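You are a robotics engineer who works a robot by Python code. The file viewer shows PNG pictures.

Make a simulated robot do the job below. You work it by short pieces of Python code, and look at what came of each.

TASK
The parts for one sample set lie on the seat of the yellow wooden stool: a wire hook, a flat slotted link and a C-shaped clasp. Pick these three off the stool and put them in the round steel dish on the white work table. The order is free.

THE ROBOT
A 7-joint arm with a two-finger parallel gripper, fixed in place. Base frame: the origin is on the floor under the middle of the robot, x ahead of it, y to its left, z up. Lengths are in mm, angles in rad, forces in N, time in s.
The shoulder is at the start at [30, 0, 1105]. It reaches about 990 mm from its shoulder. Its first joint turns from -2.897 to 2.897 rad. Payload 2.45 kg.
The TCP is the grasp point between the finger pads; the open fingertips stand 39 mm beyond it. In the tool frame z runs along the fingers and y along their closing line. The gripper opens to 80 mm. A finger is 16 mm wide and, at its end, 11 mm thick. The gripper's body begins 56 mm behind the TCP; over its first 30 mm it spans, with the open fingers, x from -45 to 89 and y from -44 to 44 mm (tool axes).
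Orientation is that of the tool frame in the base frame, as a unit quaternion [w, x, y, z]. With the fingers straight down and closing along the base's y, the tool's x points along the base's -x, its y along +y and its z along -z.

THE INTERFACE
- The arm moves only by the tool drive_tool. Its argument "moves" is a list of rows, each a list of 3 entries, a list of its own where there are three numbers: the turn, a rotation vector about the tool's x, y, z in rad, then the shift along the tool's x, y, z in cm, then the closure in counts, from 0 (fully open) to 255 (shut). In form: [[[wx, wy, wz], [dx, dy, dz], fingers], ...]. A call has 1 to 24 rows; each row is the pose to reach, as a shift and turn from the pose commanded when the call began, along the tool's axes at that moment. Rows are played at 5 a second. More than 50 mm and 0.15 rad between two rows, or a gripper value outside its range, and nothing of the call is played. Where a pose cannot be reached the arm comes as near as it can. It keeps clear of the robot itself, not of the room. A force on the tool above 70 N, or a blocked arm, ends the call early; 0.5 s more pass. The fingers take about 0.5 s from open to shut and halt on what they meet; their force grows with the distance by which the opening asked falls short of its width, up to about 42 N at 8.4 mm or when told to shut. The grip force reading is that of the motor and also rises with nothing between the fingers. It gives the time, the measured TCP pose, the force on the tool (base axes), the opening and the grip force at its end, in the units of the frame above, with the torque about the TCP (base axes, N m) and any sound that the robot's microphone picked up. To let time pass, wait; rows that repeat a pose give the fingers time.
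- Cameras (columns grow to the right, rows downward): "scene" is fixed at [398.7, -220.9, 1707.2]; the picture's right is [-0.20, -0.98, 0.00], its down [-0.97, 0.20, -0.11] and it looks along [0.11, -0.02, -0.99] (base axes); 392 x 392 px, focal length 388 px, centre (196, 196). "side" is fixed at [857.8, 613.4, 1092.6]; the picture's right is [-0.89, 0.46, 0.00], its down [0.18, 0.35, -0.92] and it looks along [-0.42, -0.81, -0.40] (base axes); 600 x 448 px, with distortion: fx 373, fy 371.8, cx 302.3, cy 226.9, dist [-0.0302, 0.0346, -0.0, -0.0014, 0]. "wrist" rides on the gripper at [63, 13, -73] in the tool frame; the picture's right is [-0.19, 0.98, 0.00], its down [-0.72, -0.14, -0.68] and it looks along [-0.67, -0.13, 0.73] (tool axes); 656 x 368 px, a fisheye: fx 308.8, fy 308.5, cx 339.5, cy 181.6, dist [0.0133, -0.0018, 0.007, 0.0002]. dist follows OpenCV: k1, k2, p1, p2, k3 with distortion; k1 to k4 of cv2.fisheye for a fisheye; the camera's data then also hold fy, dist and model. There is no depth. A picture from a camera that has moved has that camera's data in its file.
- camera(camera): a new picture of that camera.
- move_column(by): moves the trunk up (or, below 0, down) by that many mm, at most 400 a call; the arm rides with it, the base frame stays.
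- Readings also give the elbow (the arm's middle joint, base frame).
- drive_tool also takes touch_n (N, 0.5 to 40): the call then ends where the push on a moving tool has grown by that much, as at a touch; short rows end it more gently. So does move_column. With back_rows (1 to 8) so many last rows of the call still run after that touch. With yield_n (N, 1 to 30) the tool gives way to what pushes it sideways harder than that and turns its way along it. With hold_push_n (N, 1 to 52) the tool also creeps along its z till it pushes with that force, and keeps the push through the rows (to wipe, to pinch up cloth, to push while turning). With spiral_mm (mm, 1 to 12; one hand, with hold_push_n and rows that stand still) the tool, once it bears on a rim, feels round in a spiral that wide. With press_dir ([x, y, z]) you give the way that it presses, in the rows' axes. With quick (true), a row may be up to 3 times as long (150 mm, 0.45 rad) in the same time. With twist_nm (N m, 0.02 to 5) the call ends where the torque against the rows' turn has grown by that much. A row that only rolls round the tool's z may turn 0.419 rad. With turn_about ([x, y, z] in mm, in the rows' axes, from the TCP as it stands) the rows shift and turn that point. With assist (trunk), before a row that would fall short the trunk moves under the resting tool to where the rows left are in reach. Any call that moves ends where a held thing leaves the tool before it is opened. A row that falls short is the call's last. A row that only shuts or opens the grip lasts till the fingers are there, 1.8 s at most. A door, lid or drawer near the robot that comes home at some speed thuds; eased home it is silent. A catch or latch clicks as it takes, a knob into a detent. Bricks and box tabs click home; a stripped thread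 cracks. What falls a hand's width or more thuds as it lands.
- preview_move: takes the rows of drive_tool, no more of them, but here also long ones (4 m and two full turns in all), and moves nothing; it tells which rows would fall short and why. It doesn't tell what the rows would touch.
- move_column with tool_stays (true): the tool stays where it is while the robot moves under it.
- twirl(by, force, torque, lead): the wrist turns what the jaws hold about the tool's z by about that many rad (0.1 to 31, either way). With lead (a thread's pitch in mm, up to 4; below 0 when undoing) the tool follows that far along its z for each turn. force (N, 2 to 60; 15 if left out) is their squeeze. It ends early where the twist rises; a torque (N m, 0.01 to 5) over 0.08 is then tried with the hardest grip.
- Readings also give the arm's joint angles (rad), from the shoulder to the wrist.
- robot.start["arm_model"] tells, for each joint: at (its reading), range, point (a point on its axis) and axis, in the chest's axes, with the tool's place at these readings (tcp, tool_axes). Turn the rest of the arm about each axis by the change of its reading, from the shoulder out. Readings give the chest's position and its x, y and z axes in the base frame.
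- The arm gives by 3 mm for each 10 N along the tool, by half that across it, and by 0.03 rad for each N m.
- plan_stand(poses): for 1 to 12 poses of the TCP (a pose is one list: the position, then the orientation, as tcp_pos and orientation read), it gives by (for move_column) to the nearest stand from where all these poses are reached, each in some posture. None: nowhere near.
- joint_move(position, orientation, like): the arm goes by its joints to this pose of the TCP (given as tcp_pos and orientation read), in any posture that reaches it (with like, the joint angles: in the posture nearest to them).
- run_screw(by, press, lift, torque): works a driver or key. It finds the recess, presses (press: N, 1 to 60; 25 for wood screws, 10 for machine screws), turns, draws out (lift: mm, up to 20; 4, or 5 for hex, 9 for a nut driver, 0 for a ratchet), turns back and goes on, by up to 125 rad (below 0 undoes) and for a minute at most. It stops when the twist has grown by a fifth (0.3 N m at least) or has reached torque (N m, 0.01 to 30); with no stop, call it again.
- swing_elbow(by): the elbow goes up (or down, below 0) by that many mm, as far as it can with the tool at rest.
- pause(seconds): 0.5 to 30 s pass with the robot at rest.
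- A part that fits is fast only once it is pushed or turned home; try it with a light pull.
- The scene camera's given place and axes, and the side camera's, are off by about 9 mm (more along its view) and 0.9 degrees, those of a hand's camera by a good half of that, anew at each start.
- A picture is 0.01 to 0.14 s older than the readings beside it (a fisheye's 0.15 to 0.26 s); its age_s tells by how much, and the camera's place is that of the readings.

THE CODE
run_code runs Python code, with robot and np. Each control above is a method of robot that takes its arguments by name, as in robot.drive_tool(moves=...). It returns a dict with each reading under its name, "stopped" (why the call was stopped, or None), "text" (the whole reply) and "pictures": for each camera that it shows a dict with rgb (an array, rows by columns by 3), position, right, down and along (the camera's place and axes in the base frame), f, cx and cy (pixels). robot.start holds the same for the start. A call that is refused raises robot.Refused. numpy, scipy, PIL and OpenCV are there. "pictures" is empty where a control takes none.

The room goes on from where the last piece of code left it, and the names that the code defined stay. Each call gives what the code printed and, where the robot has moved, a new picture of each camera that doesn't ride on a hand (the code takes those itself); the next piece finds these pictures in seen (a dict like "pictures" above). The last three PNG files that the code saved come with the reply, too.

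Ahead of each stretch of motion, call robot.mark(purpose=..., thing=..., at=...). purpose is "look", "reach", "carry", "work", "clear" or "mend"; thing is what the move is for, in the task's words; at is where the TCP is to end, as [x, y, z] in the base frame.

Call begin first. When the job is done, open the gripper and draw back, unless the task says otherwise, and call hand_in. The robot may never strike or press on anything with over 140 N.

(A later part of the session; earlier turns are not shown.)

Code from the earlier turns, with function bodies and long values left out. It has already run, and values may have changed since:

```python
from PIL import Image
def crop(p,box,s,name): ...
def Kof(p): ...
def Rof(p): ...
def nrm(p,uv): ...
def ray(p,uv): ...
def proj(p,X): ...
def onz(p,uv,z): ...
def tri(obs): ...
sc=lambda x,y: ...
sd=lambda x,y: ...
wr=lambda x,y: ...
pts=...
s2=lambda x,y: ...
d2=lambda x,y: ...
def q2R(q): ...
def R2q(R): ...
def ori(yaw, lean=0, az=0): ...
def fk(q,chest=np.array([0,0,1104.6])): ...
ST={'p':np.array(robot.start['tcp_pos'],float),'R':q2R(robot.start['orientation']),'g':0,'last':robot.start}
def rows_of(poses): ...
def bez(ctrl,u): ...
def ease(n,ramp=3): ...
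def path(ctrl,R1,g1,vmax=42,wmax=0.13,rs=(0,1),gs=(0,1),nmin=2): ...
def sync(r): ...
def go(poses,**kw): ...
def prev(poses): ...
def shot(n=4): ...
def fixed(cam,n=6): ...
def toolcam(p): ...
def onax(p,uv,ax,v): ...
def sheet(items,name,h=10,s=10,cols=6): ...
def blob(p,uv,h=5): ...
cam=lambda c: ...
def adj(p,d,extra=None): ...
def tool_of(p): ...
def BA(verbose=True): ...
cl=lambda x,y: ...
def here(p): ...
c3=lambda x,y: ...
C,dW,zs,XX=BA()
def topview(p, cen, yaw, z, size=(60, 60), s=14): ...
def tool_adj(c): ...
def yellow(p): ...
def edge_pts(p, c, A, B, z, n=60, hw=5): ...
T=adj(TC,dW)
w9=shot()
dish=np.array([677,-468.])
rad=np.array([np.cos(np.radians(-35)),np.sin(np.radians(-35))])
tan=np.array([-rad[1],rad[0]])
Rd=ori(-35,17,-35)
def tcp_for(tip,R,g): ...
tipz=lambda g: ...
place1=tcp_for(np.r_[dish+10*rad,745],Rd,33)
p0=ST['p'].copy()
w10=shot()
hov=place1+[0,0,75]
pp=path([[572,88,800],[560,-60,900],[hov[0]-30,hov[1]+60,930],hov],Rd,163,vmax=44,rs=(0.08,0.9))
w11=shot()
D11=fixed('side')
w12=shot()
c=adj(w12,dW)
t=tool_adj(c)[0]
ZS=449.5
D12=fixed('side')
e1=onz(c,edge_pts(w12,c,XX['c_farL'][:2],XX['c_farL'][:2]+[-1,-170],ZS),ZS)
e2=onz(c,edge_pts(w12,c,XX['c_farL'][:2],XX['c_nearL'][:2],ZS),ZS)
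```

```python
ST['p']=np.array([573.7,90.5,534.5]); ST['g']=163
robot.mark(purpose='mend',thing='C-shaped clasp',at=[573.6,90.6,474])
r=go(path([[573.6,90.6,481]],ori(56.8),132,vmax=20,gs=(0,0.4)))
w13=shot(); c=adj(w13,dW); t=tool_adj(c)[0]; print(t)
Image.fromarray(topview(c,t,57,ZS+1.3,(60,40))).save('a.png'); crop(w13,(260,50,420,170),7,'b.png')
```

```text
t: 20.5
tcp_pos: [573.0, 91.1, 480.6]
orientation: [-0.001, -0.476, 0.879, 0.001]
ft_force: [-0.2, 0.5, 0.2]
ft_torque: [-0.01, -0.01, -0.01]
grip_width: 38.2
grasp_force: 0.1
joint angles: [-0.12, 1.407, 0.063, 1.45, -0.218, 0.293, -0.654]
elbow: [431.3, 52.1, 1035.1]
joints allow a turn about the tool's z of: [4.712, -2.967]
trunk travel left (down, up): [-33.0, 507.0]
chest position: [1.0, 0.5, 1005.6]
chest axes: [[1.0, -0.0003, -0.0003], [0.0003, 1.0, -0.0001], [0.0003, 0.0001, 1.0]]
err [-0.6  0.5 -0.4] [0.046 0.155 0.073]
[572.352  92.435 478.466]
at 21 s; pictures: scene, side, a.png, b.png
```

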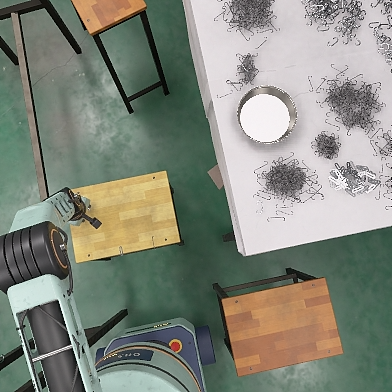

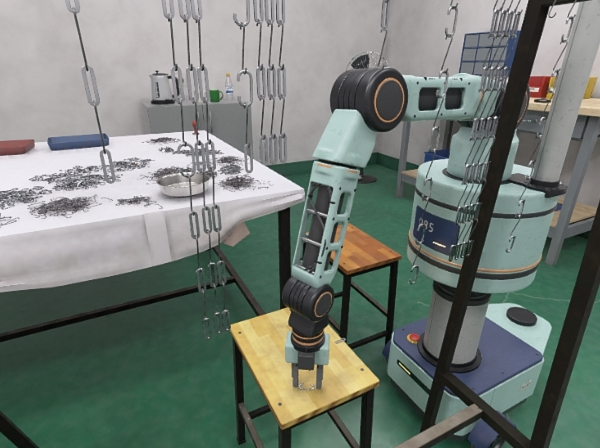

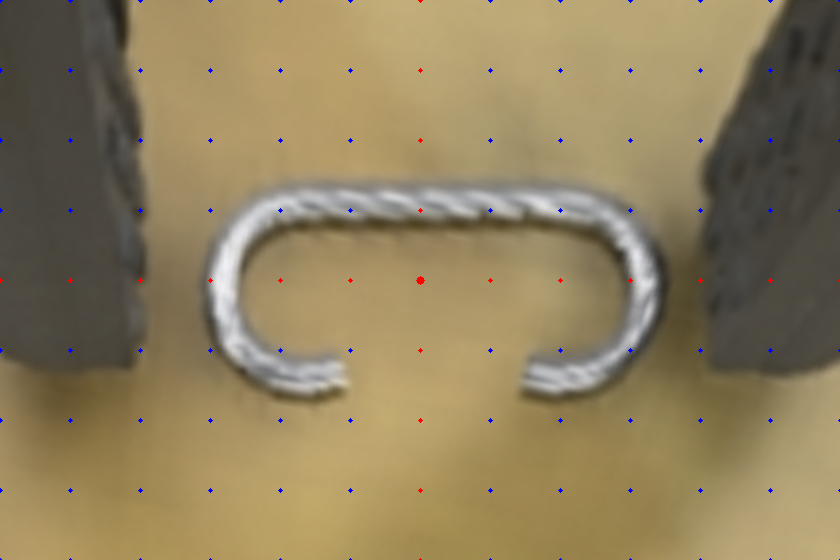

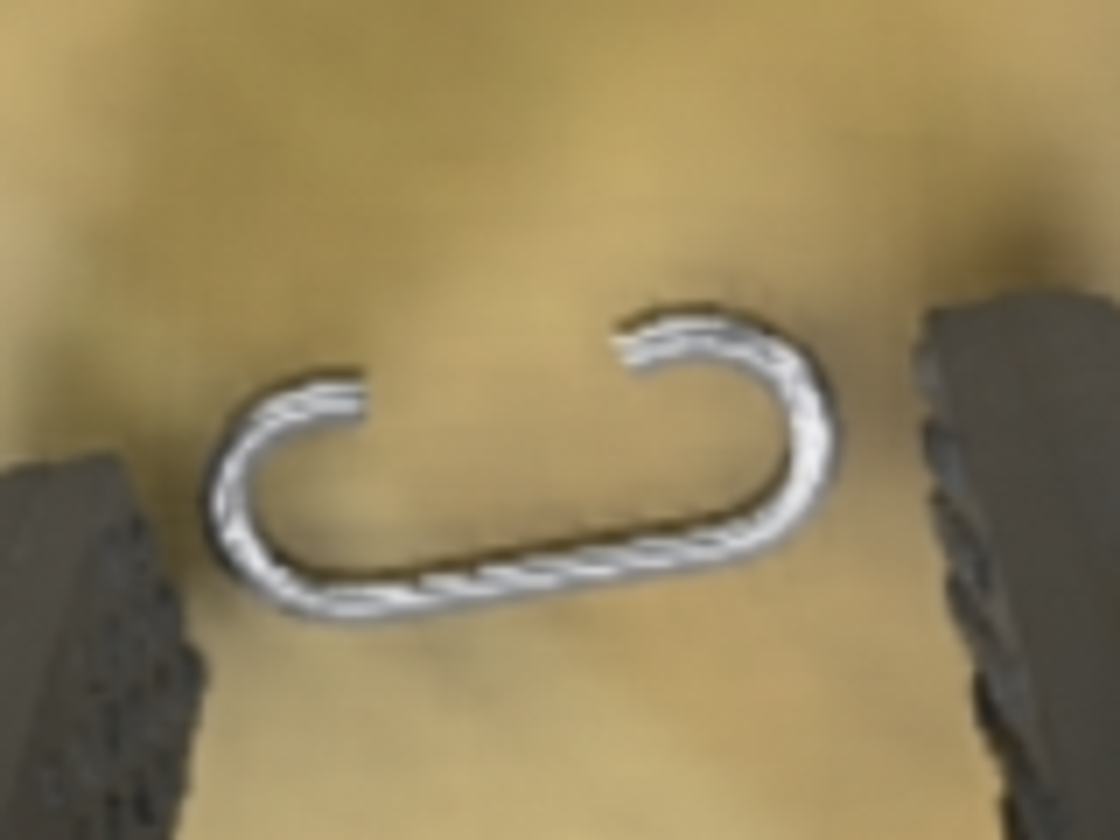

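```python
p0=ST['p']+ST['R'].apply([0.3,-0.7,0]); R=ST['R']
r=go([(p0+[0,0,z],R,132) for z in [-2,-4.5,-6.5,-8,-9.3]])
if 4<r['ft_force'][2]<16:
    r=go([(p0+[0,0,z],R,g) for z,g in [(-10.1,143),(-10.8,153),(-11.3,165),(-11.3,185)]])
w14=shot(); crop(w14,(260,50,420,170),7,'b.png')
```

```text
t: 21.9
tcp_pos: [573.7, 89.9, 476.6]
orientation: [0.0, -0.476, 0.879, 0.0]
ft_force: [-1.8, -0.9, 8.8]
ft_torque: [-0.02, 0.0, -0.01]
grip_width: 37.4
grasp_force: 0.1
joint angles: [-0.119, 1.419, 0.063, 1.438, -0.218, 0.291, -0.654]
elbow: [434.8, 52.1, 1031.1]
joints allow a turn about the tool's z of: [4.712, -2.967]
trunk travel left (down, up): [-33.0, 507.0]
chest position: [0.6, 0.4, 1005.7]
chest axes: [[1.0, -0.0003, 0.0002], [0.0003, 1.0, 0.0], [-0.0002, 0.0, 1.0]]
err [-0.321 -0.066  4.9  ] [-0.    -0.     0.073]
t: 23.5
tcp_pos: [574.7, 90.5, 474.9]
orientation: [0.001, -0.476, 0.88, 0.0]
ft_force: [-1.1, -0.9, 8.2]
ft_torque: [0.01, 0.01, -0.04]
grip_width: 33.2
grasp_force: 39.4
joint angles: [-0.117, 1.424, 0.063, 1.431, -0.22, 0.293, -0.656]
elbow: [433.4, 53.1, 1030.6]
joints allow a turn about the tool's z of: [4.712, -2.967]
trunk travel left (down, up): [-33.0, 507.0]
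chest position: [0.7, -0.1, 1004.9]
chest axes: [[1.0, -0.0002, 0.0002], [0.0002, 1.0, 0.0], [-0.0002, 0.0, 1.0]]
err [0.679 0.534 5.2  ] [ 0.054 -0.101  0.019]
at 24 s; pictures: scene, side, b.png
```

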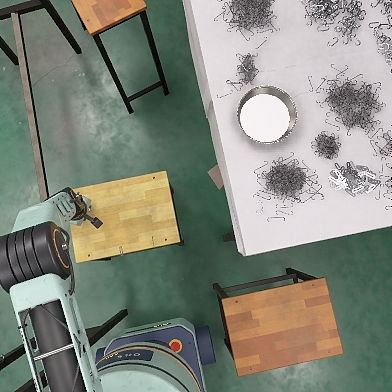

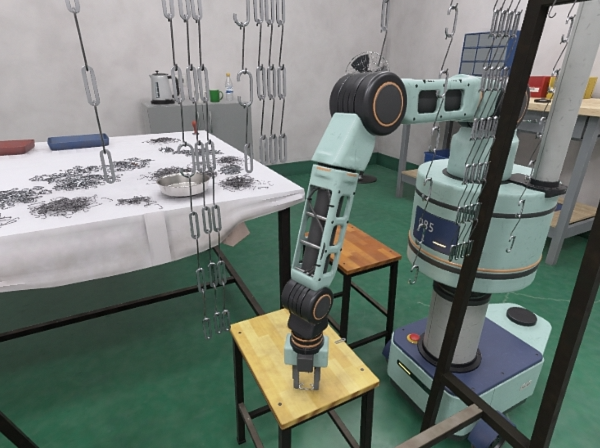

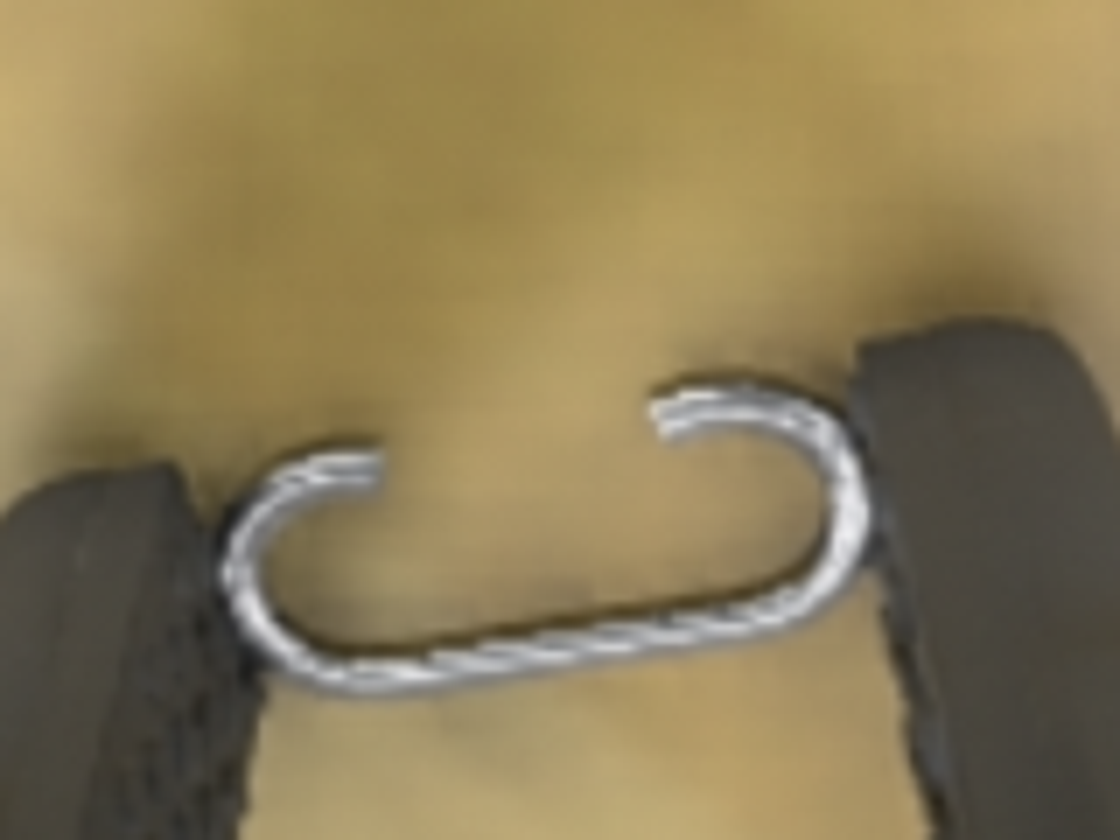

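```python
robot.mark(purpose='carry',thing='C-shaped clasp',at=place1.tolist())
p0=ST['p'].copy()
r=go([(p0+[0,0,z],ST['R'],185) for z in (4,10,20,32,44)])
if not r['stopped'] and r['grasp_force']>25 and r['grip_width']>31:
    pp=path([[572,88,800],[560,-60,900],[hov[0]-30,hov[1]+60,930],hov],Rd,185,vmax=44,rs=(0.08,0.9))
    r=go(pp)
w15=shot(); crop(w15,(0,0,656,368),2,'a.png'); D15=fixed('side'); crop(D15,(140,110,260,220),7,'b.png')
```

```text
t: 25.1
tcp_pos: [572.5, 89.4, 515.1]
orientation: [0.0, -0.476, 0.879, 0.0]
ft_force: [0.8, -1.1, -0.2]
ft_torque: [-0.01, -0.02, 0.03]
grip_width: 33.2
grasp_force: 40.0
joint angles: [-0.113, 1.326, 0.066, 1.524, -0.22, 0.3, -0.653]
elbow: [430.7, 49.9, 1063.9]
joints allow a turn about the tool's z of: [4.712, -2.967]
trunk travel left (down, up): [-33.0, 507.0]
chest position: [1.2, -0.0, 1004.8]
chest axes: [[1.0, -0.0001, -0.0003], [0.0001, 1.0, 0.0], [0.0003, 0.0, 1.0]]
err [-1.521 -0.566  1.4  ] [-0.    -0.     0.073]
t: 30.0
tcp_pos: [677.9, -468.9, 843.9]
orientation: [0.141, 0.296, 0.944, -0.043]
ft_force: [-0.4, -0.1, -0.1]
ft_torque: [0.02, -0.01, 0.01]
grip_width: 33.2
grasp_force: 39.8
joint angles: [0.552, 1.117, -0.194, 0.864, 0.229, 0.881, -0.124]
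elbow: [354.3, -206.7, 1149.4]
joints allow a turn about the tool's z of: [3.316, -3.316]
trunk travel left (down, up): [-33.0, 507.0]
chest position: [1.1, -0.2, 1004.9]
chest axes: [[1.0, -0.0001, -0.0003], [0.0001, 1.0, 0.0001], [0.0003, -0.0001, 1.0]]
err [-1.527  0.8    0.884] [ 0.137 -0.033  0.201]
at 30 s; pictures: scene, side, a.png, b.png
```

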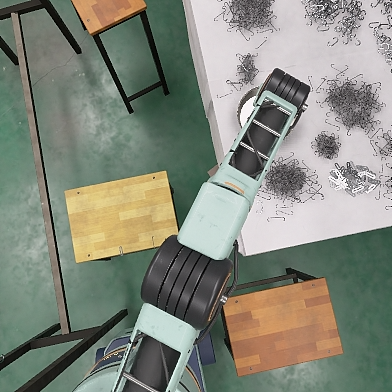

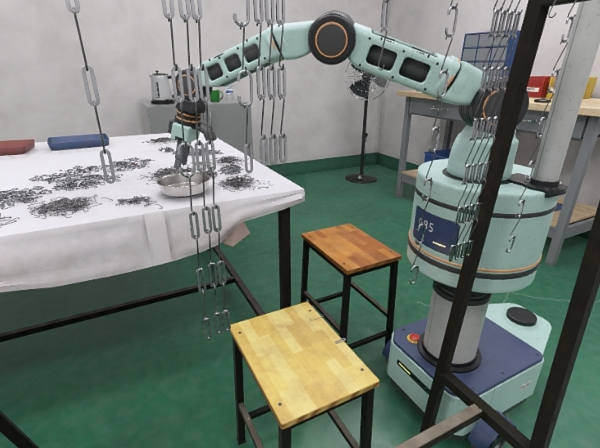

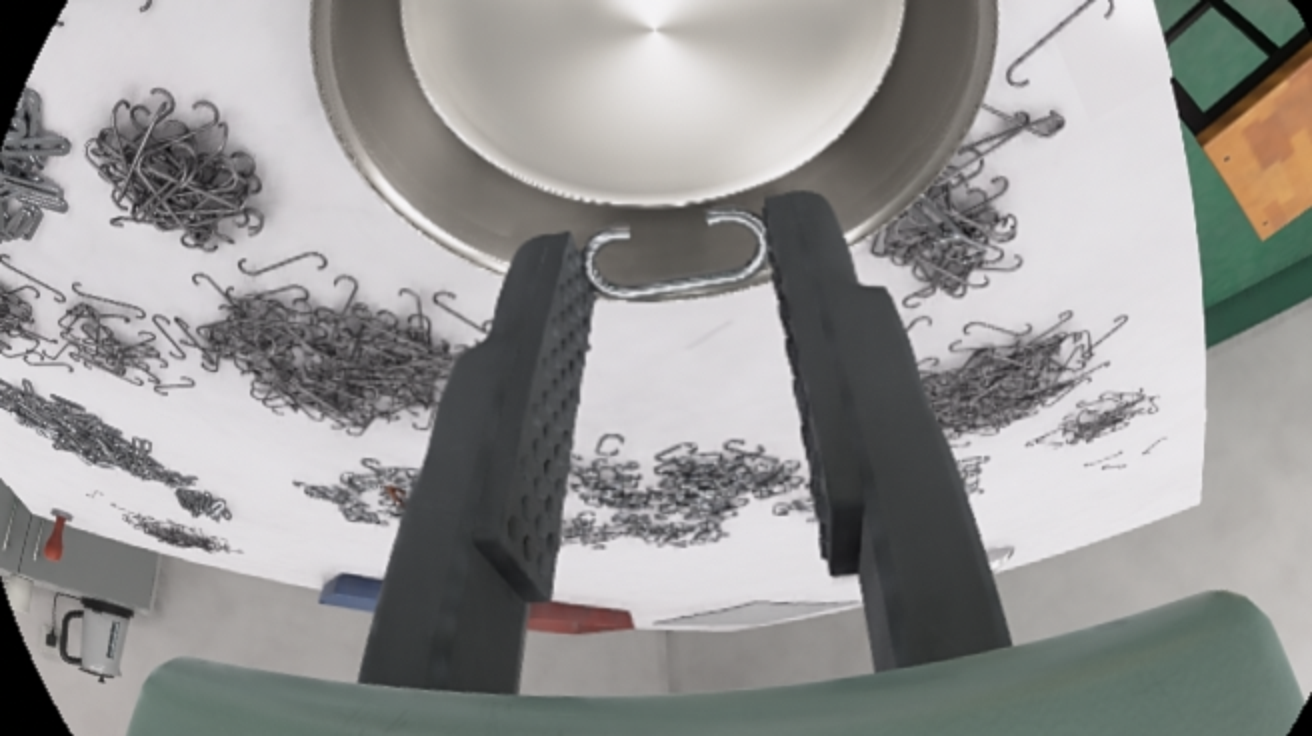

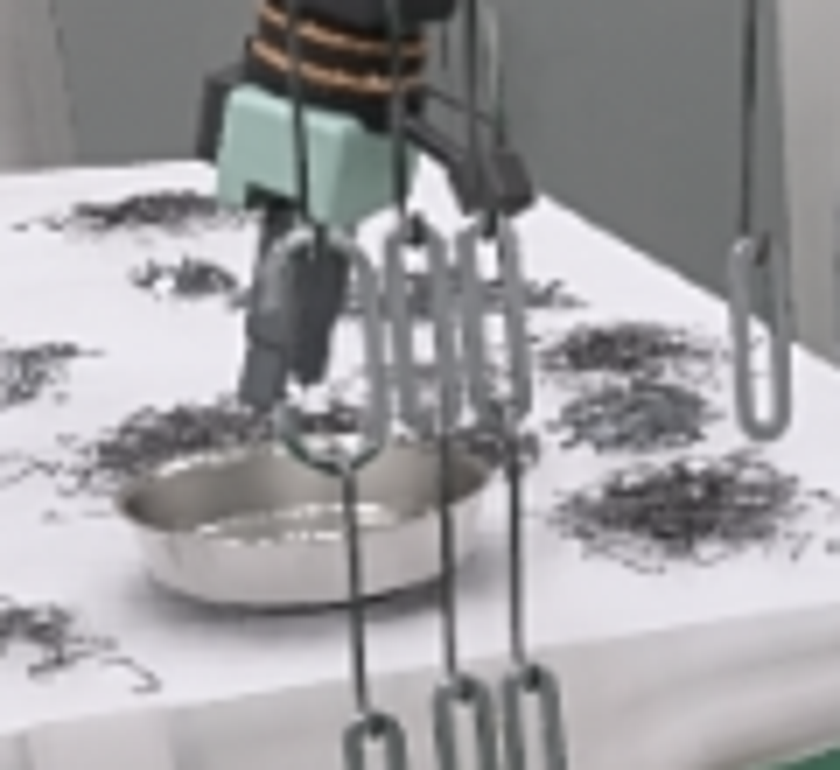

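```python
c=adj(w15,dW)
def circ(Pn):
    A=np.c_[2*Pn[:,:2],np.ones(len(Pn))]; s=np.linalg.lstsq(A,(Pn[:,:2]**2).sum(1),rcond=None)[0]; return s[:2],np.sqrt(s[2]+s[0]**2+s[1]**2)
for z in (732,738,744,750):
    print(z,onz(c,[wr(655,30)],z)[0],circ(onz(c,[wr(402,10),wr(430,100),wr(520,180),wr(650,207),wr(750,189),wr(850,123),wr(905,10)],z)),circ(onz(C['S'],[s2(200,465),s2(600,465),s2(400,270),s2(400,660)],z)))
print(tri([(C['S'],s2(28,300)),(C['D'],d2(196,524)),(c,wr(1012,82))]))
print(tri([(C['S'],s2(400,465)),(c,wr(655,30))]))
```

```text
732 [ 688.678 -478.773  732.   ] (array([ 689.41 , -479.418]), np.float64(71.58678111828029)) (array([ 684.524, -473.788]), np.float64(65.13332810043732))
738 [ 686.256 -476.464  738.   ] (array([ 686.96 , -477.084]), np.float64(68.87110689942136)) (array([ 682.767, -472.238]), np.float64(64.73021086137445))
744 [ 683.833 -474.155  744.   ] (array([ 684.51 , -474.751]), np.float64(66.15543268056925)) (array([ 681.011, -470.689]), np.float64(64.32709362231043))
750 [ 681.411 -471.846  750.   ] (array([ 682.06 , -472.417]), np.float64(63.43975846170439)) (array([ 679.254, -469.139]), np.float64(63.92397638324229))
(array([ 765.192, -386.446,  733.826]), [array([ 7. , -2.6]), array([-2.4, -0.7]), array([ 17.9, -28.8])])
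(array([ 672.028, -462.982,  773.131]), [array([-0., -0.]), array([-0.1, -0. ])])
at 30 s; pictures: none, as the robot has not moved
```

```python
dish=np.array([682,-472.])
place1=tcp_for(np.r_[dish+12*rad,752],Rd,33)
robot.mark(purpose='carry',thing='C-shaped clasp',at=place1.tolist())
pp=path([place1+[0,0,13]],Rd,185,vmax=22); prev(pp+[(place1-[0,0,10],Rd,185)])
r=go(pp)
p0=ST['p'].copy()
r=go([(p0-[0,0,z],Rd,185) for z in np.r_[3,6,np.arange(8,28,1.6)]],touch_n=2.5)
w16=shot(); crop(w16,(0,0,656,368),2,'a.png')
```

```text
every row is in reach
t: 31.2
tcp_pos: [683.2, -475.8, 787.1]
orientation: [0.14, 0.296, 0.944, -0.044]
ft_force: [0.5, -0.1, -0.9]
ft_torque: [-0.01, 0.01, 0.0]
grip_width: 33.2
grasp_force: 40.0
joint angles: [0.562, 1.223, -0.185, 0.798, 0.232, 0.84, -0.122]
elbow: [361.2, -217.4, 1108.5]
joints allow a turn about the tool's z of: [3.316, -3.142]
trunk travel left (down, up): [-33.0, 507.0]
chest position: [0.6, -0.3, 1003.8]
chest axes: [[1.0, -0.0001, -0.0005], [0.0001, 1.0, 0.0002], [0.0005, -0.0002, 1.0]]
err [-2.866 -0.953 -0.916] [0.063 0.109 0.18 ]
t: 33.0
tcp_pos: [685.9, -476.4, 780.0]
orientation: [0.14, 0.296, 0.944, -0.044]
ft_force: [-0.5, 0.5, 1.5]
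ft_torque: [0.0, 0.02, 0.0]
grip_width: 33.2
grasp_force: 40.1
joint angles: [0.564, 1.237, -0.183, 0.791, 0.232, 0.833, -0.12]
elbow: [364.8, -217.4, 1101.9]
joints allow a turn about the tool's z of: [3.316, -3.316]
trunk travel left (down, up): [-33.0, 507.0]
chest position: [0.4, -0.2, 1003.8]
chest axes: [[1.0, -0.0001, -0.0002], [0.0001, 1.0, 0.0], [0.0002, 0.0, 1.0]]
stopped in row 7: the force on the tool changed by as much as was asked; the commanded pose now lies on the row's line, as far along as the tool got
err [-0.166 -1.553 19.184] [0.063 0.109 0.18 ]
at 33 s; pictures: scene, side, a.png
```

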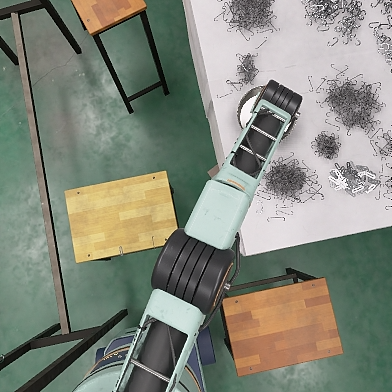

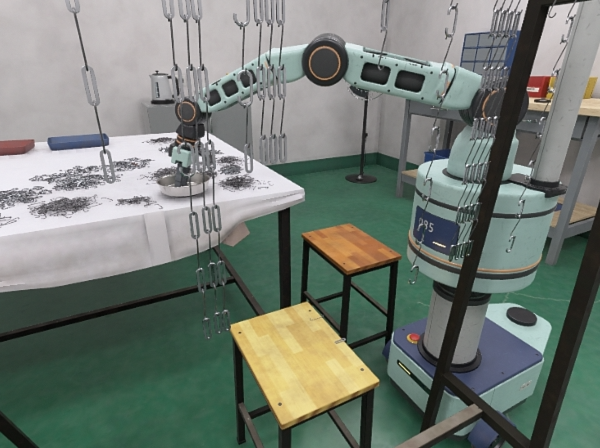

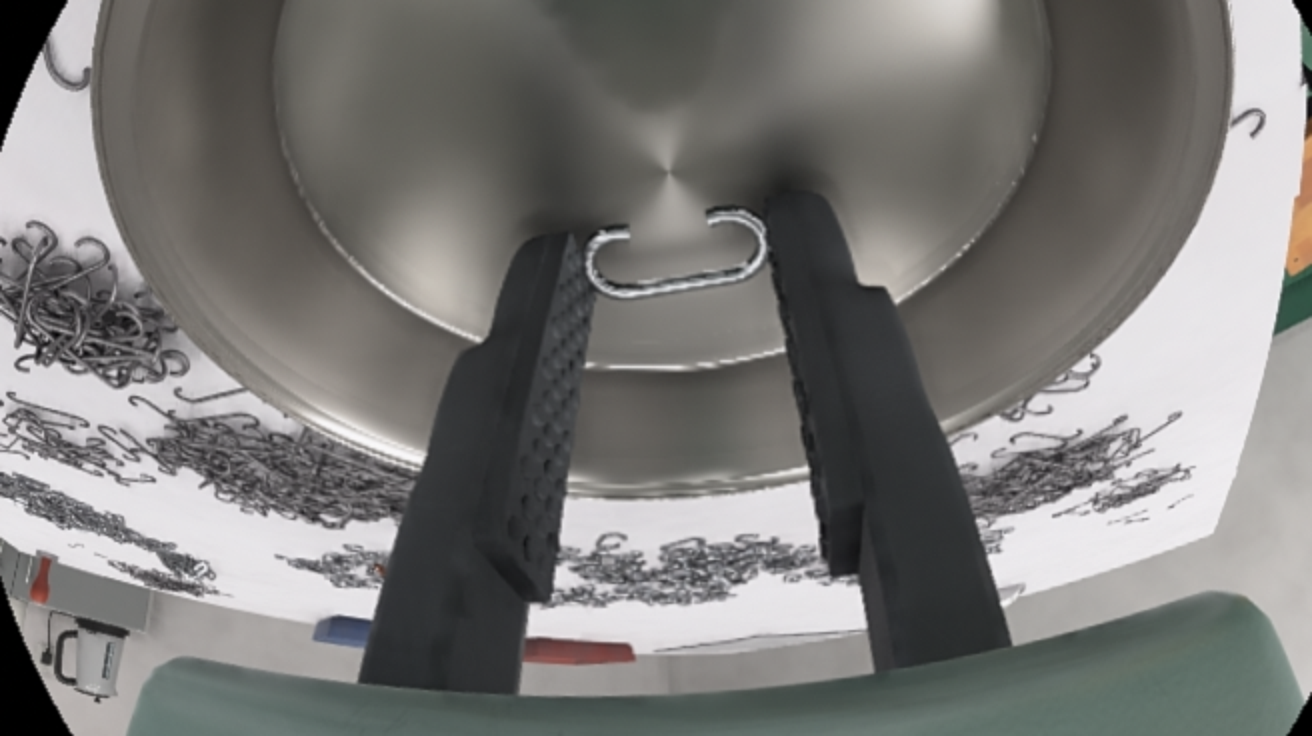

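```python
ZF=754.3; ZS=450.0
link=(onz(C['S'],[pts['link'][0]],ZS)[0]+onz(C['D'],[pts['link'][1]],ZS)[0])/2
hook=(onz(C['S'],[pts['hook'][0]],ZS)[0]+onz(C['D'],[pts['hook'][1]],ZS)[0])/2
print(link,hook)
ST['p']=np.array([686.0,-475.0,779.5]); ST['R']=Rd; p0=ST['p'].copy()
robot.mark(purpose='clear',thing='C-shaped clasp',at=(p0+[-5,5,55]).tolist())
r=go([(p0+d,Rd,g) for d,g in [([0,0,1],140),([0,0,2.5],126),([0,0,3.5],126),([0,0,8],126),([-1,1,22],126),([-3,3,40],126),([-5,5,55],126)]])
w17=shot(); crop(w17,(0,0,656,368),2,'a.png')
tg=np.array([link[0]+1,link[1],ZS+tipz(17)+35])
pp=path([[665,-440,900],[500,-130,900],[tg[0],tg[1]-5,800],tg],ori(0),201,vmax=44,rs=(0.05,0.8),gs=(0.2,0.6))
print(len(pp)); print(np.array([p[0] for p in pp]).round(0)); pv=robot.preview_move(moves=rows_of(pp)); print(pv['text'])
if not r['stopped'] and r['grip_width']>36 and pv['text']=='every row is in reach':
    robot.mark(purpose='reach',thing='flat slotted link',at=tg.tolist())
    r=go(pp); w18=shot(); crop(w18,(0,0,656,368),2,'b.png')
    c=adj(w18,dW); t=tool_adj(c)[0]; print(t); Image.fromarray(topview(c,t,0,ZS+1,(60,60))).save('c.png')
```

```text
[432.036   4.144 450.   ] [ 437.764 -101.204  450.   ]
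t: 35.0
tcp_pos: [680.9, -470.4, 832.3]
orientation: [0.14, 0.296, 0.944, -0.044]
ft_force: [0.9, 0.1, 0.2]
ft_torque: [-0.03, 0.03, 0.01]
grip_width: 40.4
grasp_force: 0.1
joint angles: [0.555, 1.141, -0.188, 0.841, 0.223, 0.876, -0.119]
elbow: [354.5, -210.8, 1138.7]
joints allow a turn about the tool's z of: [3.316, -3.316]
trunk travel left (down, up): [-33.0, 507.0]
chest position: [0.6, -0.3, 1003.8]
chest axes: [[1.0, -0.0001, -0.0004], [0.0001, 1.0, 0.0002], [0.0004, -0.0002, 1.0]]
err [-0.1 -0.4 -2.2] [0.063 0.109 0.18 ]
21
[[ 679. -466.  841.]
 [ 670. -449.  854.]
 [ 654. -418.  865.]
 [ 634. -382.  871.]
 [ 614. -344.  874.]
 [ 594. -307.  872.]
 [ 575. -270.  868.]
 [ 555. -233.  861.]
 [ 536. -197.  850.]
 [ 518. -162.  835.]
 [ 501. -129.  816.]
 [ 484.  -98.  792.]
 [ 470.  -71.  763.]
 [ 458.  -48.  730.]
 [ 449.  -29.  693.]
 [ 442.  -15.  654.]
 [ 437.   -6.  613.]
 [ 435.    0.  571.]
 [ 433.    3.  535.]
 [ 433.    4.  512.]
 [ 433.    4.  504.]]
every row is in reach
t: 39.7
tcp_pos: [431.5, 4.4, 504.5]
orientation: [-0.001, 0.001, 1.0, -0.001]
ft_force: [-0.4, 0.1, 0.3]
ft_torque: [0.0, 0.04, -0.03]
grip_width: 17.7
grasp_force: 0.0
joint angles: [-0.002, 1.276, 0.01, 1.963, 0.11, -0.098, -0.105]
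elbow: [427.7, 4.0, 1083.0]
joints allow a turn about the tool's z of: [5.061, -5.061]
trunk travel left (down, up): [-33.0, 507.0]
chest position: [0.5, -0.1, 1003.9]
chest axes: [[1.0, -0.0001, -0.0004], [0.0001, 1.0, 0.0], [0.0004, 0.0, 1.0]]
err [-1.536  0.256  0.552] [-0.115  0.115 -0.115]
[433.86    3.307 503.9  ]
at 40 s; pictures: scene, side, a.png, b.png, c.png
```

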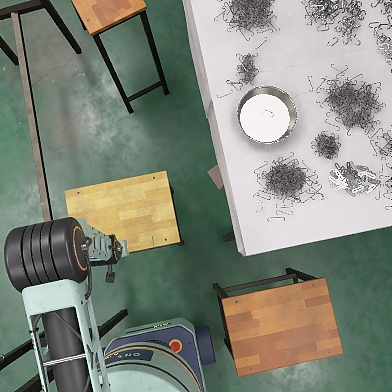

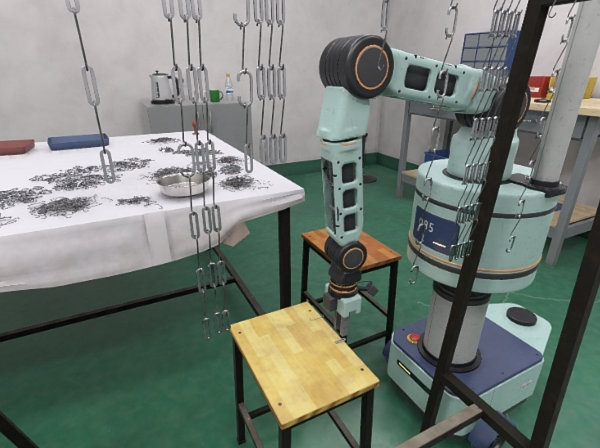

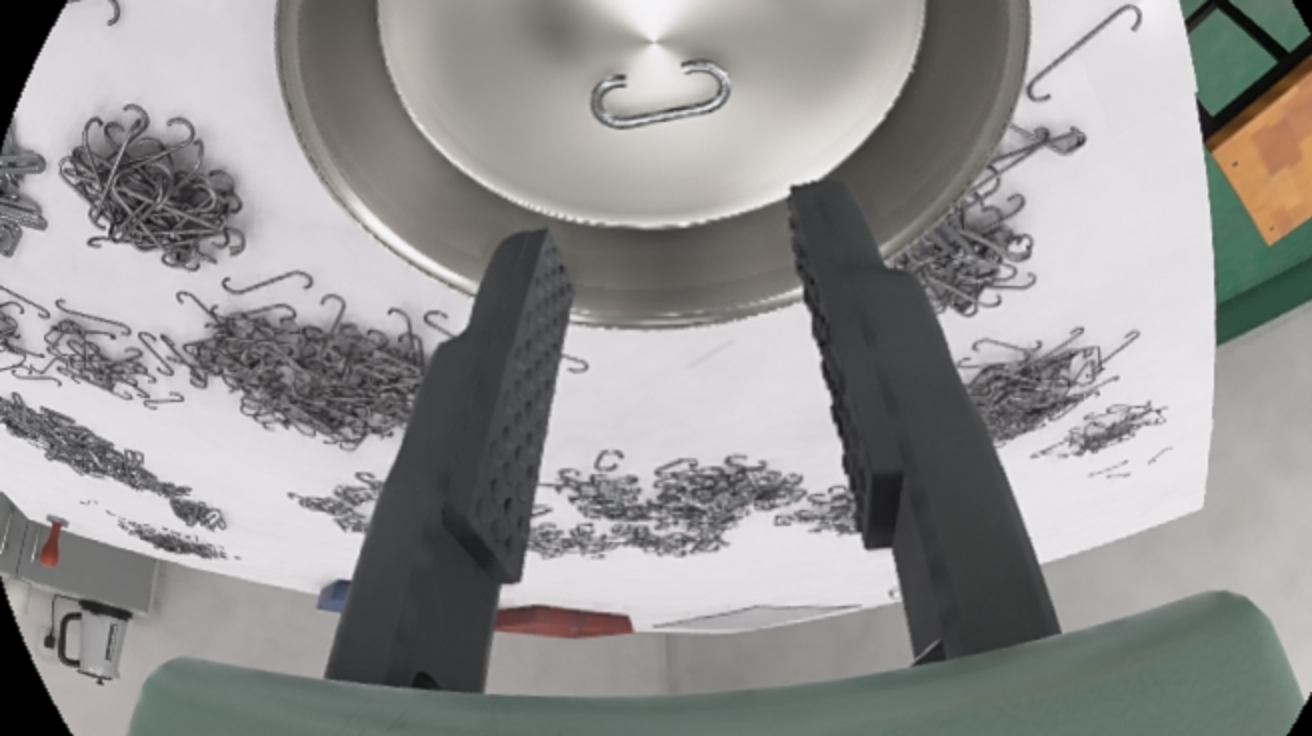

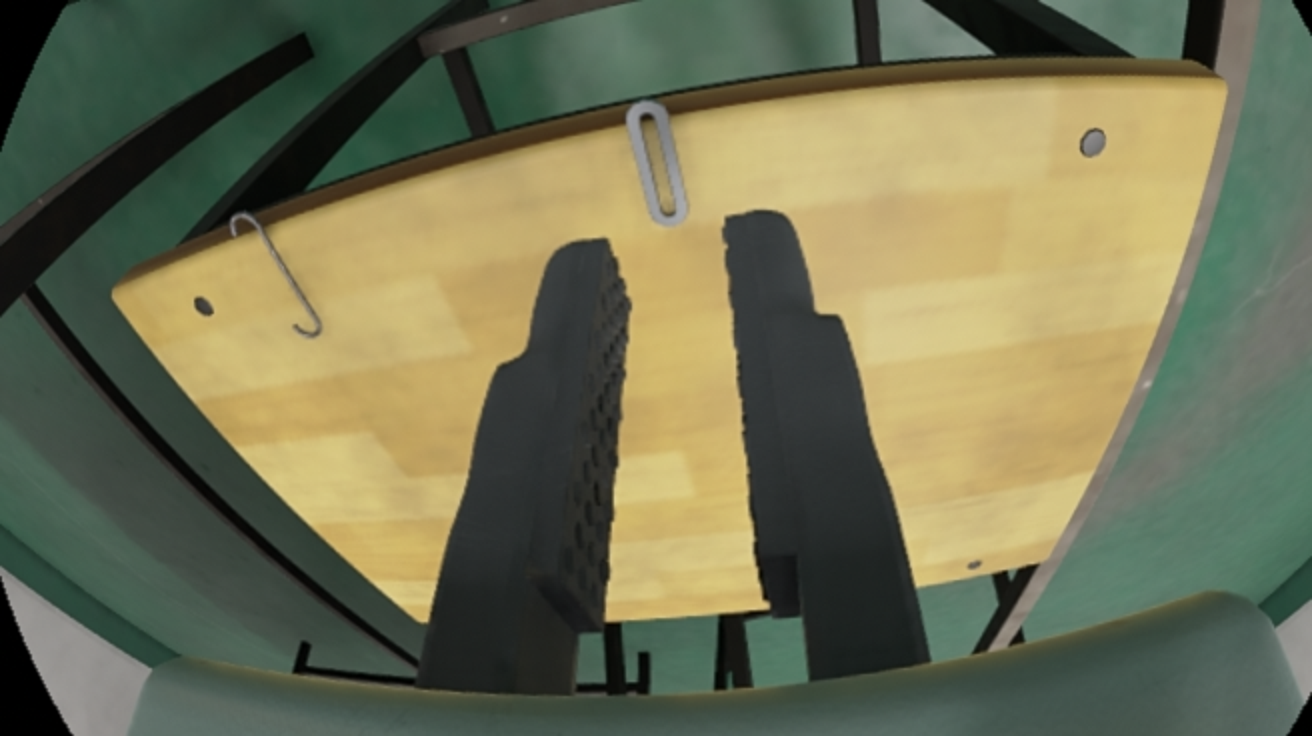

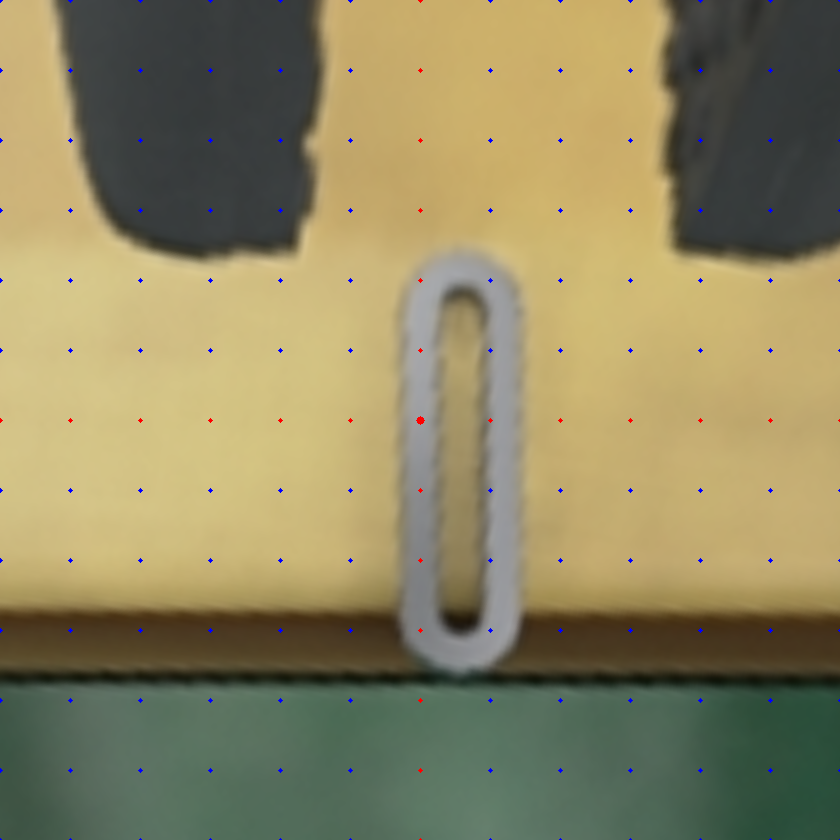

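```python
print(onax(T,[wr(607,238),wr(724,217)],0,7.38),tipz(17.7))
c18=adj(w18,dW); t18=tool_adj(c18)[0]; cmd18=ST['p'].copy()
tg=np.array([ST['p'][0]-2.0,ST['p'][1]-2.9,ZS+tipz(13.5)+5])
robot.mark(purpose='reach',thing='flat slotted link',at=[tg[0],tg[1],ZS+tipz(9)])
r=go(path([[tg[0],tg[1],490],tg],ori(0),212,vmax=14,gs=(0,0.01)))
w19=shot(); c=adj(w19,dW); t=tool_adj(c)[0]; print(t); Image.fromarray(topview(c,t,0,ZS+1,(60,60))).save('a.png'); crop(w19,(260,50,420,170),7,'b.png')
Image.fromarray(topview(c18,np.array([437,-104.]),0,ZS+.7,(60,60))).save('c.png')
```

```text
[[ 7.38  -9.711 19.272]
 [ 7.38   9.552 19.457]] 19.171999999999997
t: 41.0
tcp_pos: [431.4, 0.8, 472.9]
orientation: [-0.001, 0.001, 1.0, -0.001]
ft_force: [0.1, 0.1, -0.1]
ft_torque: [-0.01, 0.01, -0.01]
grip_width: 13.6
grasp_force: 0.0
joint angles: [0.009, 1.354, 0.01, 1.902, 0.103, -0.115, -0.108]
elbow: [434.2, -1.1, 1053.9]
joints allow a turn about the tool's z of: [5.061, -5.061]
trunk travel left (down, up): [-33.0, 507.0]
chest position: [0.5, -0.1, 1003.9]
chest axes: [[1.0, -0.0001, -0.0003], [0.0001, 1.0, 0.0], [0.0003, 0.0, 1.0]]
err [ 0.364 -0.444  0.072] [-0.115  0.115 -0.115]
[430.6     0.058 471.553]
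at 41 s; pictures: scene, side, a.png, b.png, c.png
```

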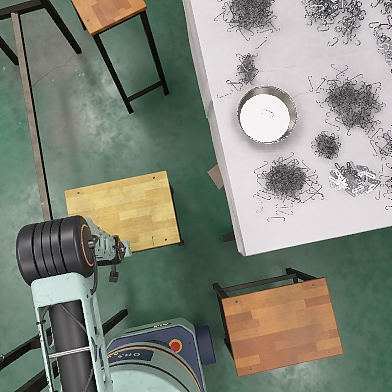

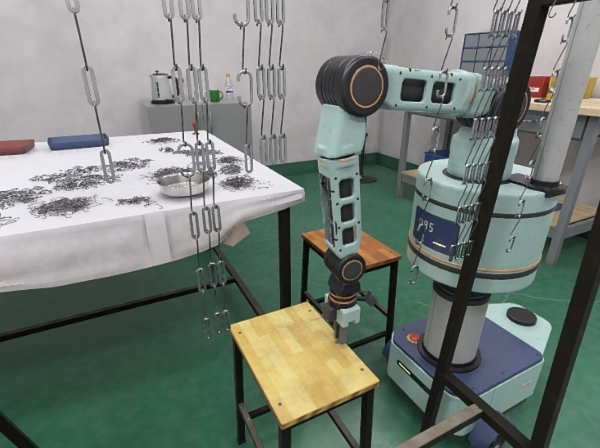

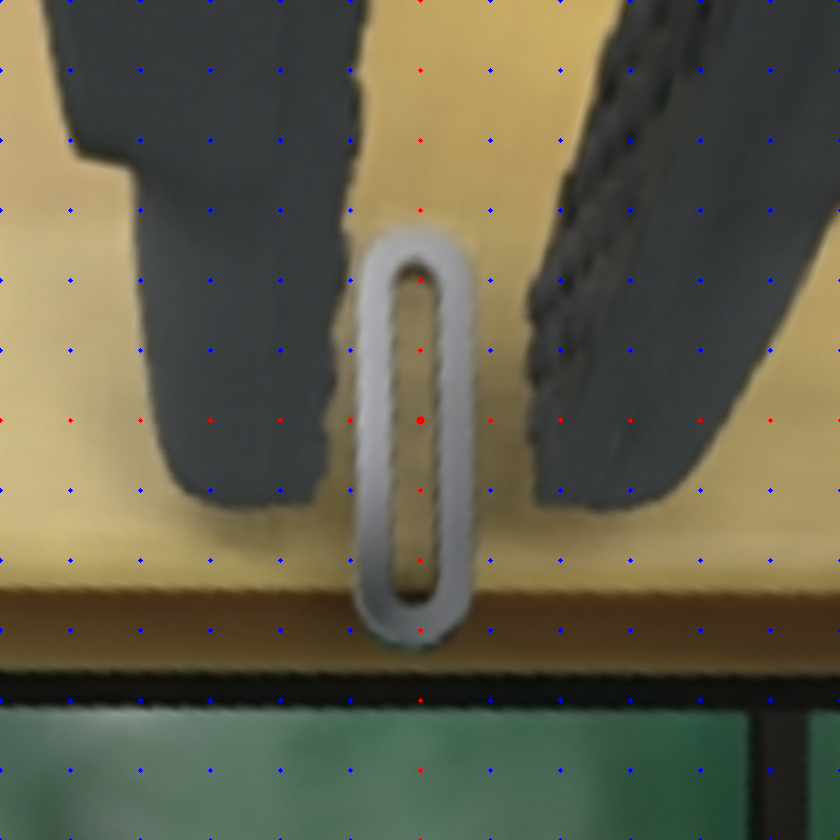

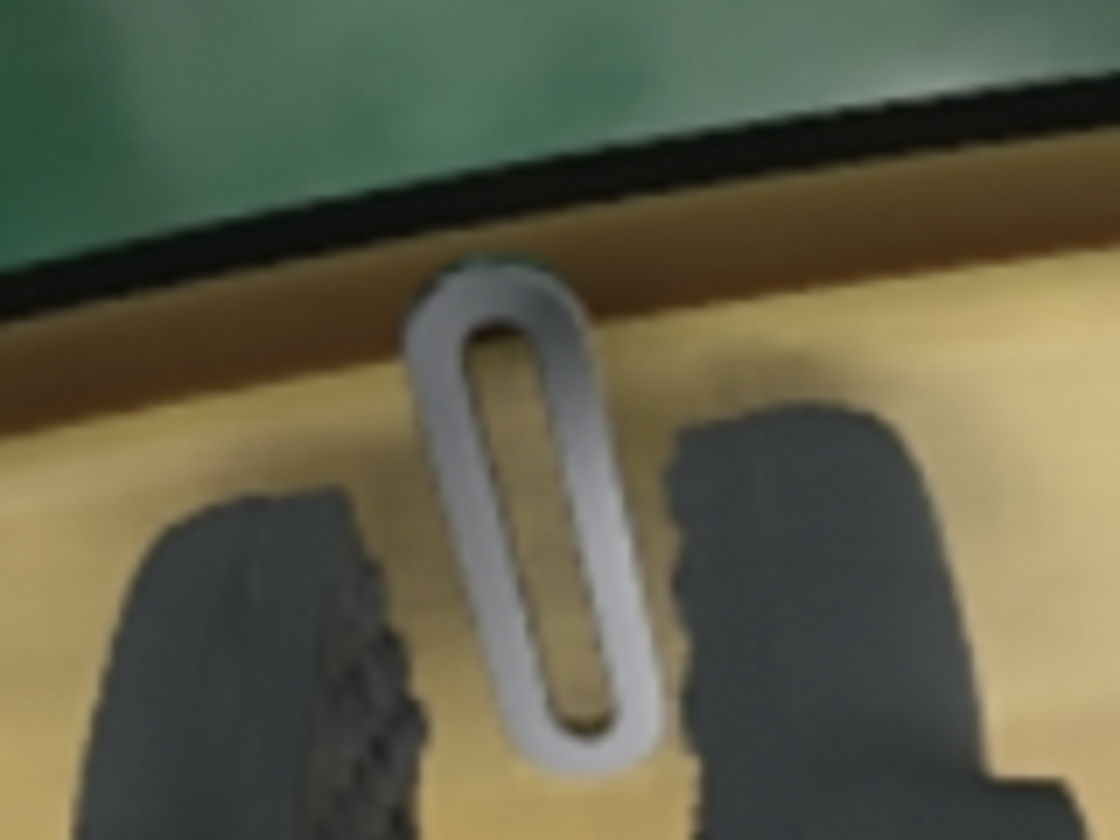

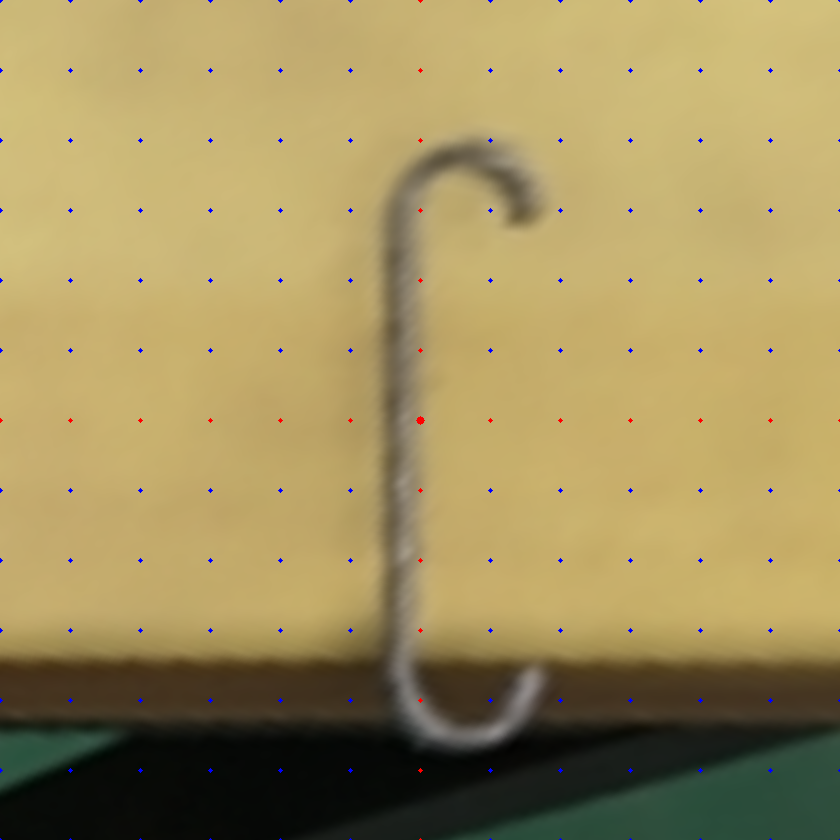

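```python
p0=ST['p'].copy(); R=ST['R']
r=go([(p0+[0,0,z],R,212) for z in [-2,-4.2,-6,-7.5,-8.8]])
if 5<r['ft_force'][2]<22:
    r=go([(p0+[0,0,z],R,g) for z,g in [(-9.8,223),(-10.4,223),(-10.8,255)]])
w20=shot(); crop(w20,(260,50,420,170),7,'b.png')
```

```text
t: 42.2
tcp_pos: [429.9, 1.6, 468.5]
orientation: [0.0, 0.001, 1.0, 0.0]
ft_force: [-2.0, -1.7, 12.6]
ft_torque: [0.0, -0.02, 0.01]
grip_width: 13.1
grasp_force: 0.0
joint angles: [0.007, 1.367, 0.012, 1.894, 0.103, -0.117, -0.106]
elbow: [433.1, -1.8, 1050.3]
joints allow a turn about the tool's z of: [5.061, -5.061]
trunk travel left (down, up): [-33.0, 507.0]
chest position: [-0.3, -0.3, 1004.3]
chest axes: [[1.0, -0.0001, 0.0002], [0.0001, 1.0, 0.0001], [-0.0002, -0.0001, 1.0]]
err [-1.136  0.356  4.472] [ 0.     0.    -0.115]
t: 43.2
tcp_pos: [430.7, 1.8, 466.3]
orientation: [0.0, 0.001, 1.0, 0.0]
ft_force: [-0.8, 0.5, 0.5]
ft_torque: [0.03, -0.02, -0.01]
grip_width: 8.6
grasp_force: 41.8
joint angles: [0.007, 1.37, 0.012, 1.89, 0.103, -0.119, -0.106]
elbow: [438.4, -1.8, 1047.1]
joints allow a turn about the tool's z of: [5.061, -5.061]
trunk travel left (down, up): [-33.0, 507.0]
chest position: [0.2, -0.2, 1004.1]
chest axes: [[1.0, 0.0, -0.0003], [0.0, 1.0, 0.0], [0.0003, 0.0, 1.0]]
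stops so far: 1, the hardest at 86 N
stopped in row 3: the force on the tool passed its limit at 86 N (the readings are from after the stop); the commanded pose is now the measured one
err [-0.336  0.556  4.272] [ 0.     0.    -0.115]
at 43 s; hardest force stop 86 N; pictures: scene, side, b.png
```

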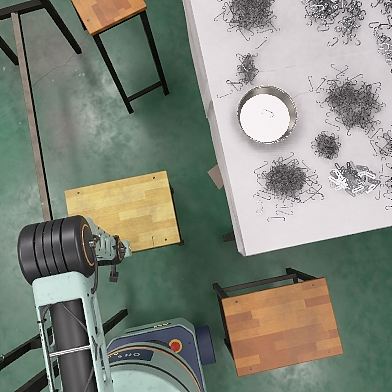

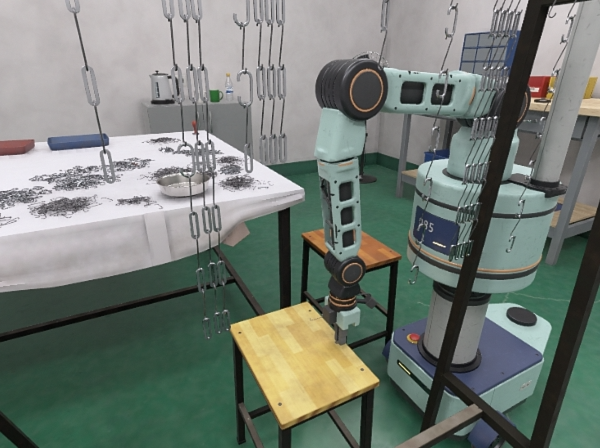

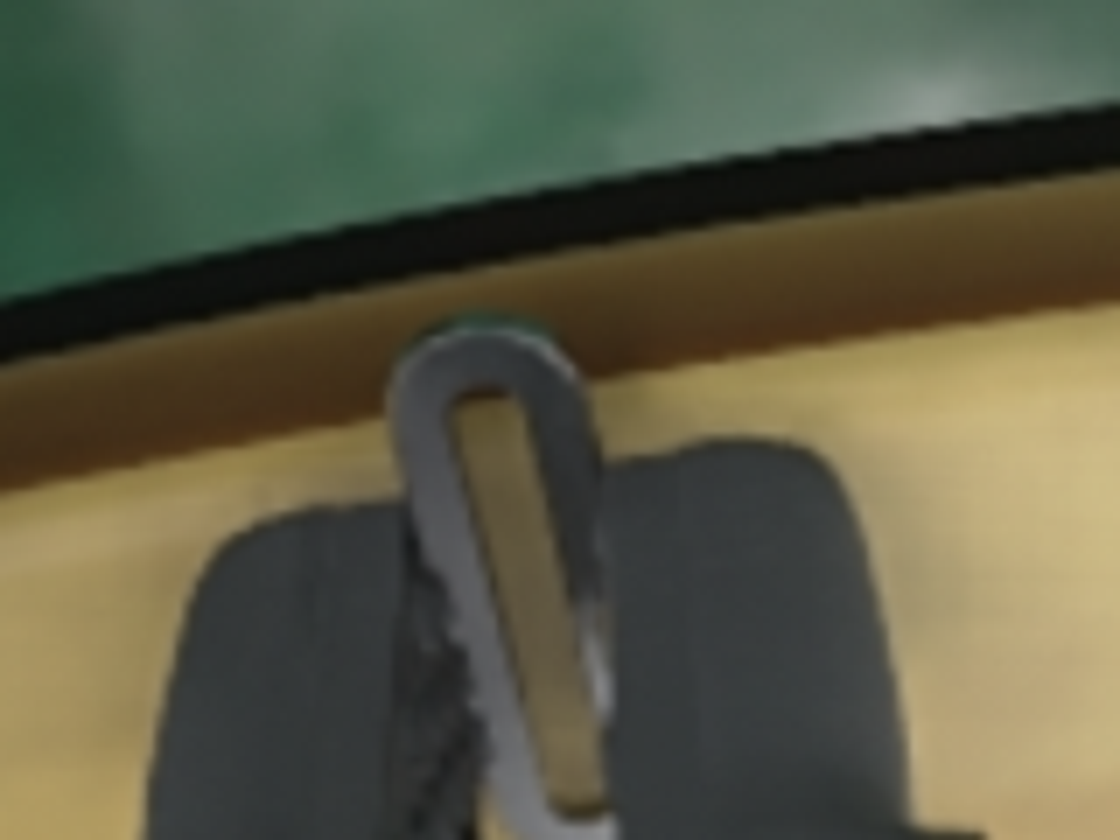

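```python
ST['p']=np.array([430.8,1.4,466.4]); ST['g']=255
place2=tcp_for(np.r_[dish-20*rad+20*tan,ZF+5],Rd,8.6); print(place2)
robot.mark(purpose='carry',thing='flat slotted link',at=place2.tolist())
p0=ST['p'].copy()
r=go([(p0+d,ST['R'],255) for d in ([0,0,4],[2,0,12],[8,-1,24],[16,-3,38])])
w21=shot(); crop(w21,(260,50,420,190),7,'b.png'); crop(w21,(0,0,656,368),2,'a.png')
hov2=place2+[0,0,45]
pp=path([[480,-15,800],[520,-130,900],[hov2[0]-20,hov2[1]+40,920],hov2],Rd,255,vmax=44,rs=(0.08,0.9))
print(len(pp)); print(np.array([p[0] for p in pp]).round(0)); prev(pp)
```

```text
[ 673.194 -441.419  774.85 ]
t: 44.4
tcp_pos: [445.6, -2.9, 504.8]
orientation: [0.0, 0.0, 1.0, 0.0]
ft_force: [-0.1, 0.2, -0.4]
ft_torque: [0.03, -0.02, -0.02]
grip_width: 8.6
grasp_force: 42.0
joint angles: [0.01, 1.276, 0.005, 1.927, 0.099, -0.061, -0.108]
elbow: [430.7, -1.8, 1085.6]
joints allow a turn about the tool's z of: [5.061, -5.061]
trunk travel left (down, up): [-33.0, 507.0]
chest position: [0.0, -0.2, 1004.8]
chest axes: [[1.0, -0.0001, -0.0003], [0.0001, 1.0, -0.0001], [0.0003, 0.0001, 1.0]]
stops so far: 1, the hardest at 86 N
err [-1.2 -1.3  0.4] [0.    0.    0.115]
20
[[ 448.   -2.  513.]
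 [ 450.   -4.  536.]
 [ 455.   -7.  572.]
 [ 461.  -14.  614.]
 [ 468.  -23.  655.]
 [ 477.  -37.  695.]
 [ 487.  -55.  733.]
 [ 498.  -77.  768.]
 [ 512. -104.  798.]
 [ 527. -135.  824.]
 [ 543. -169.  845.]
 [ 560. -205.  860.]
 [ 577. -242.  871.]
 [ 596. -281.  877.]
 [ 614. -319.  878.]
 [ 632. -358.  874.]
 [ 650. -395.  863.]
 [ 665. -424.  844.]
 [ 671. -438.  827.]
 [ 673. -441.  820.]]
every row is in reach
at 44 s; pictures: scene, side, b.png, a.png
```

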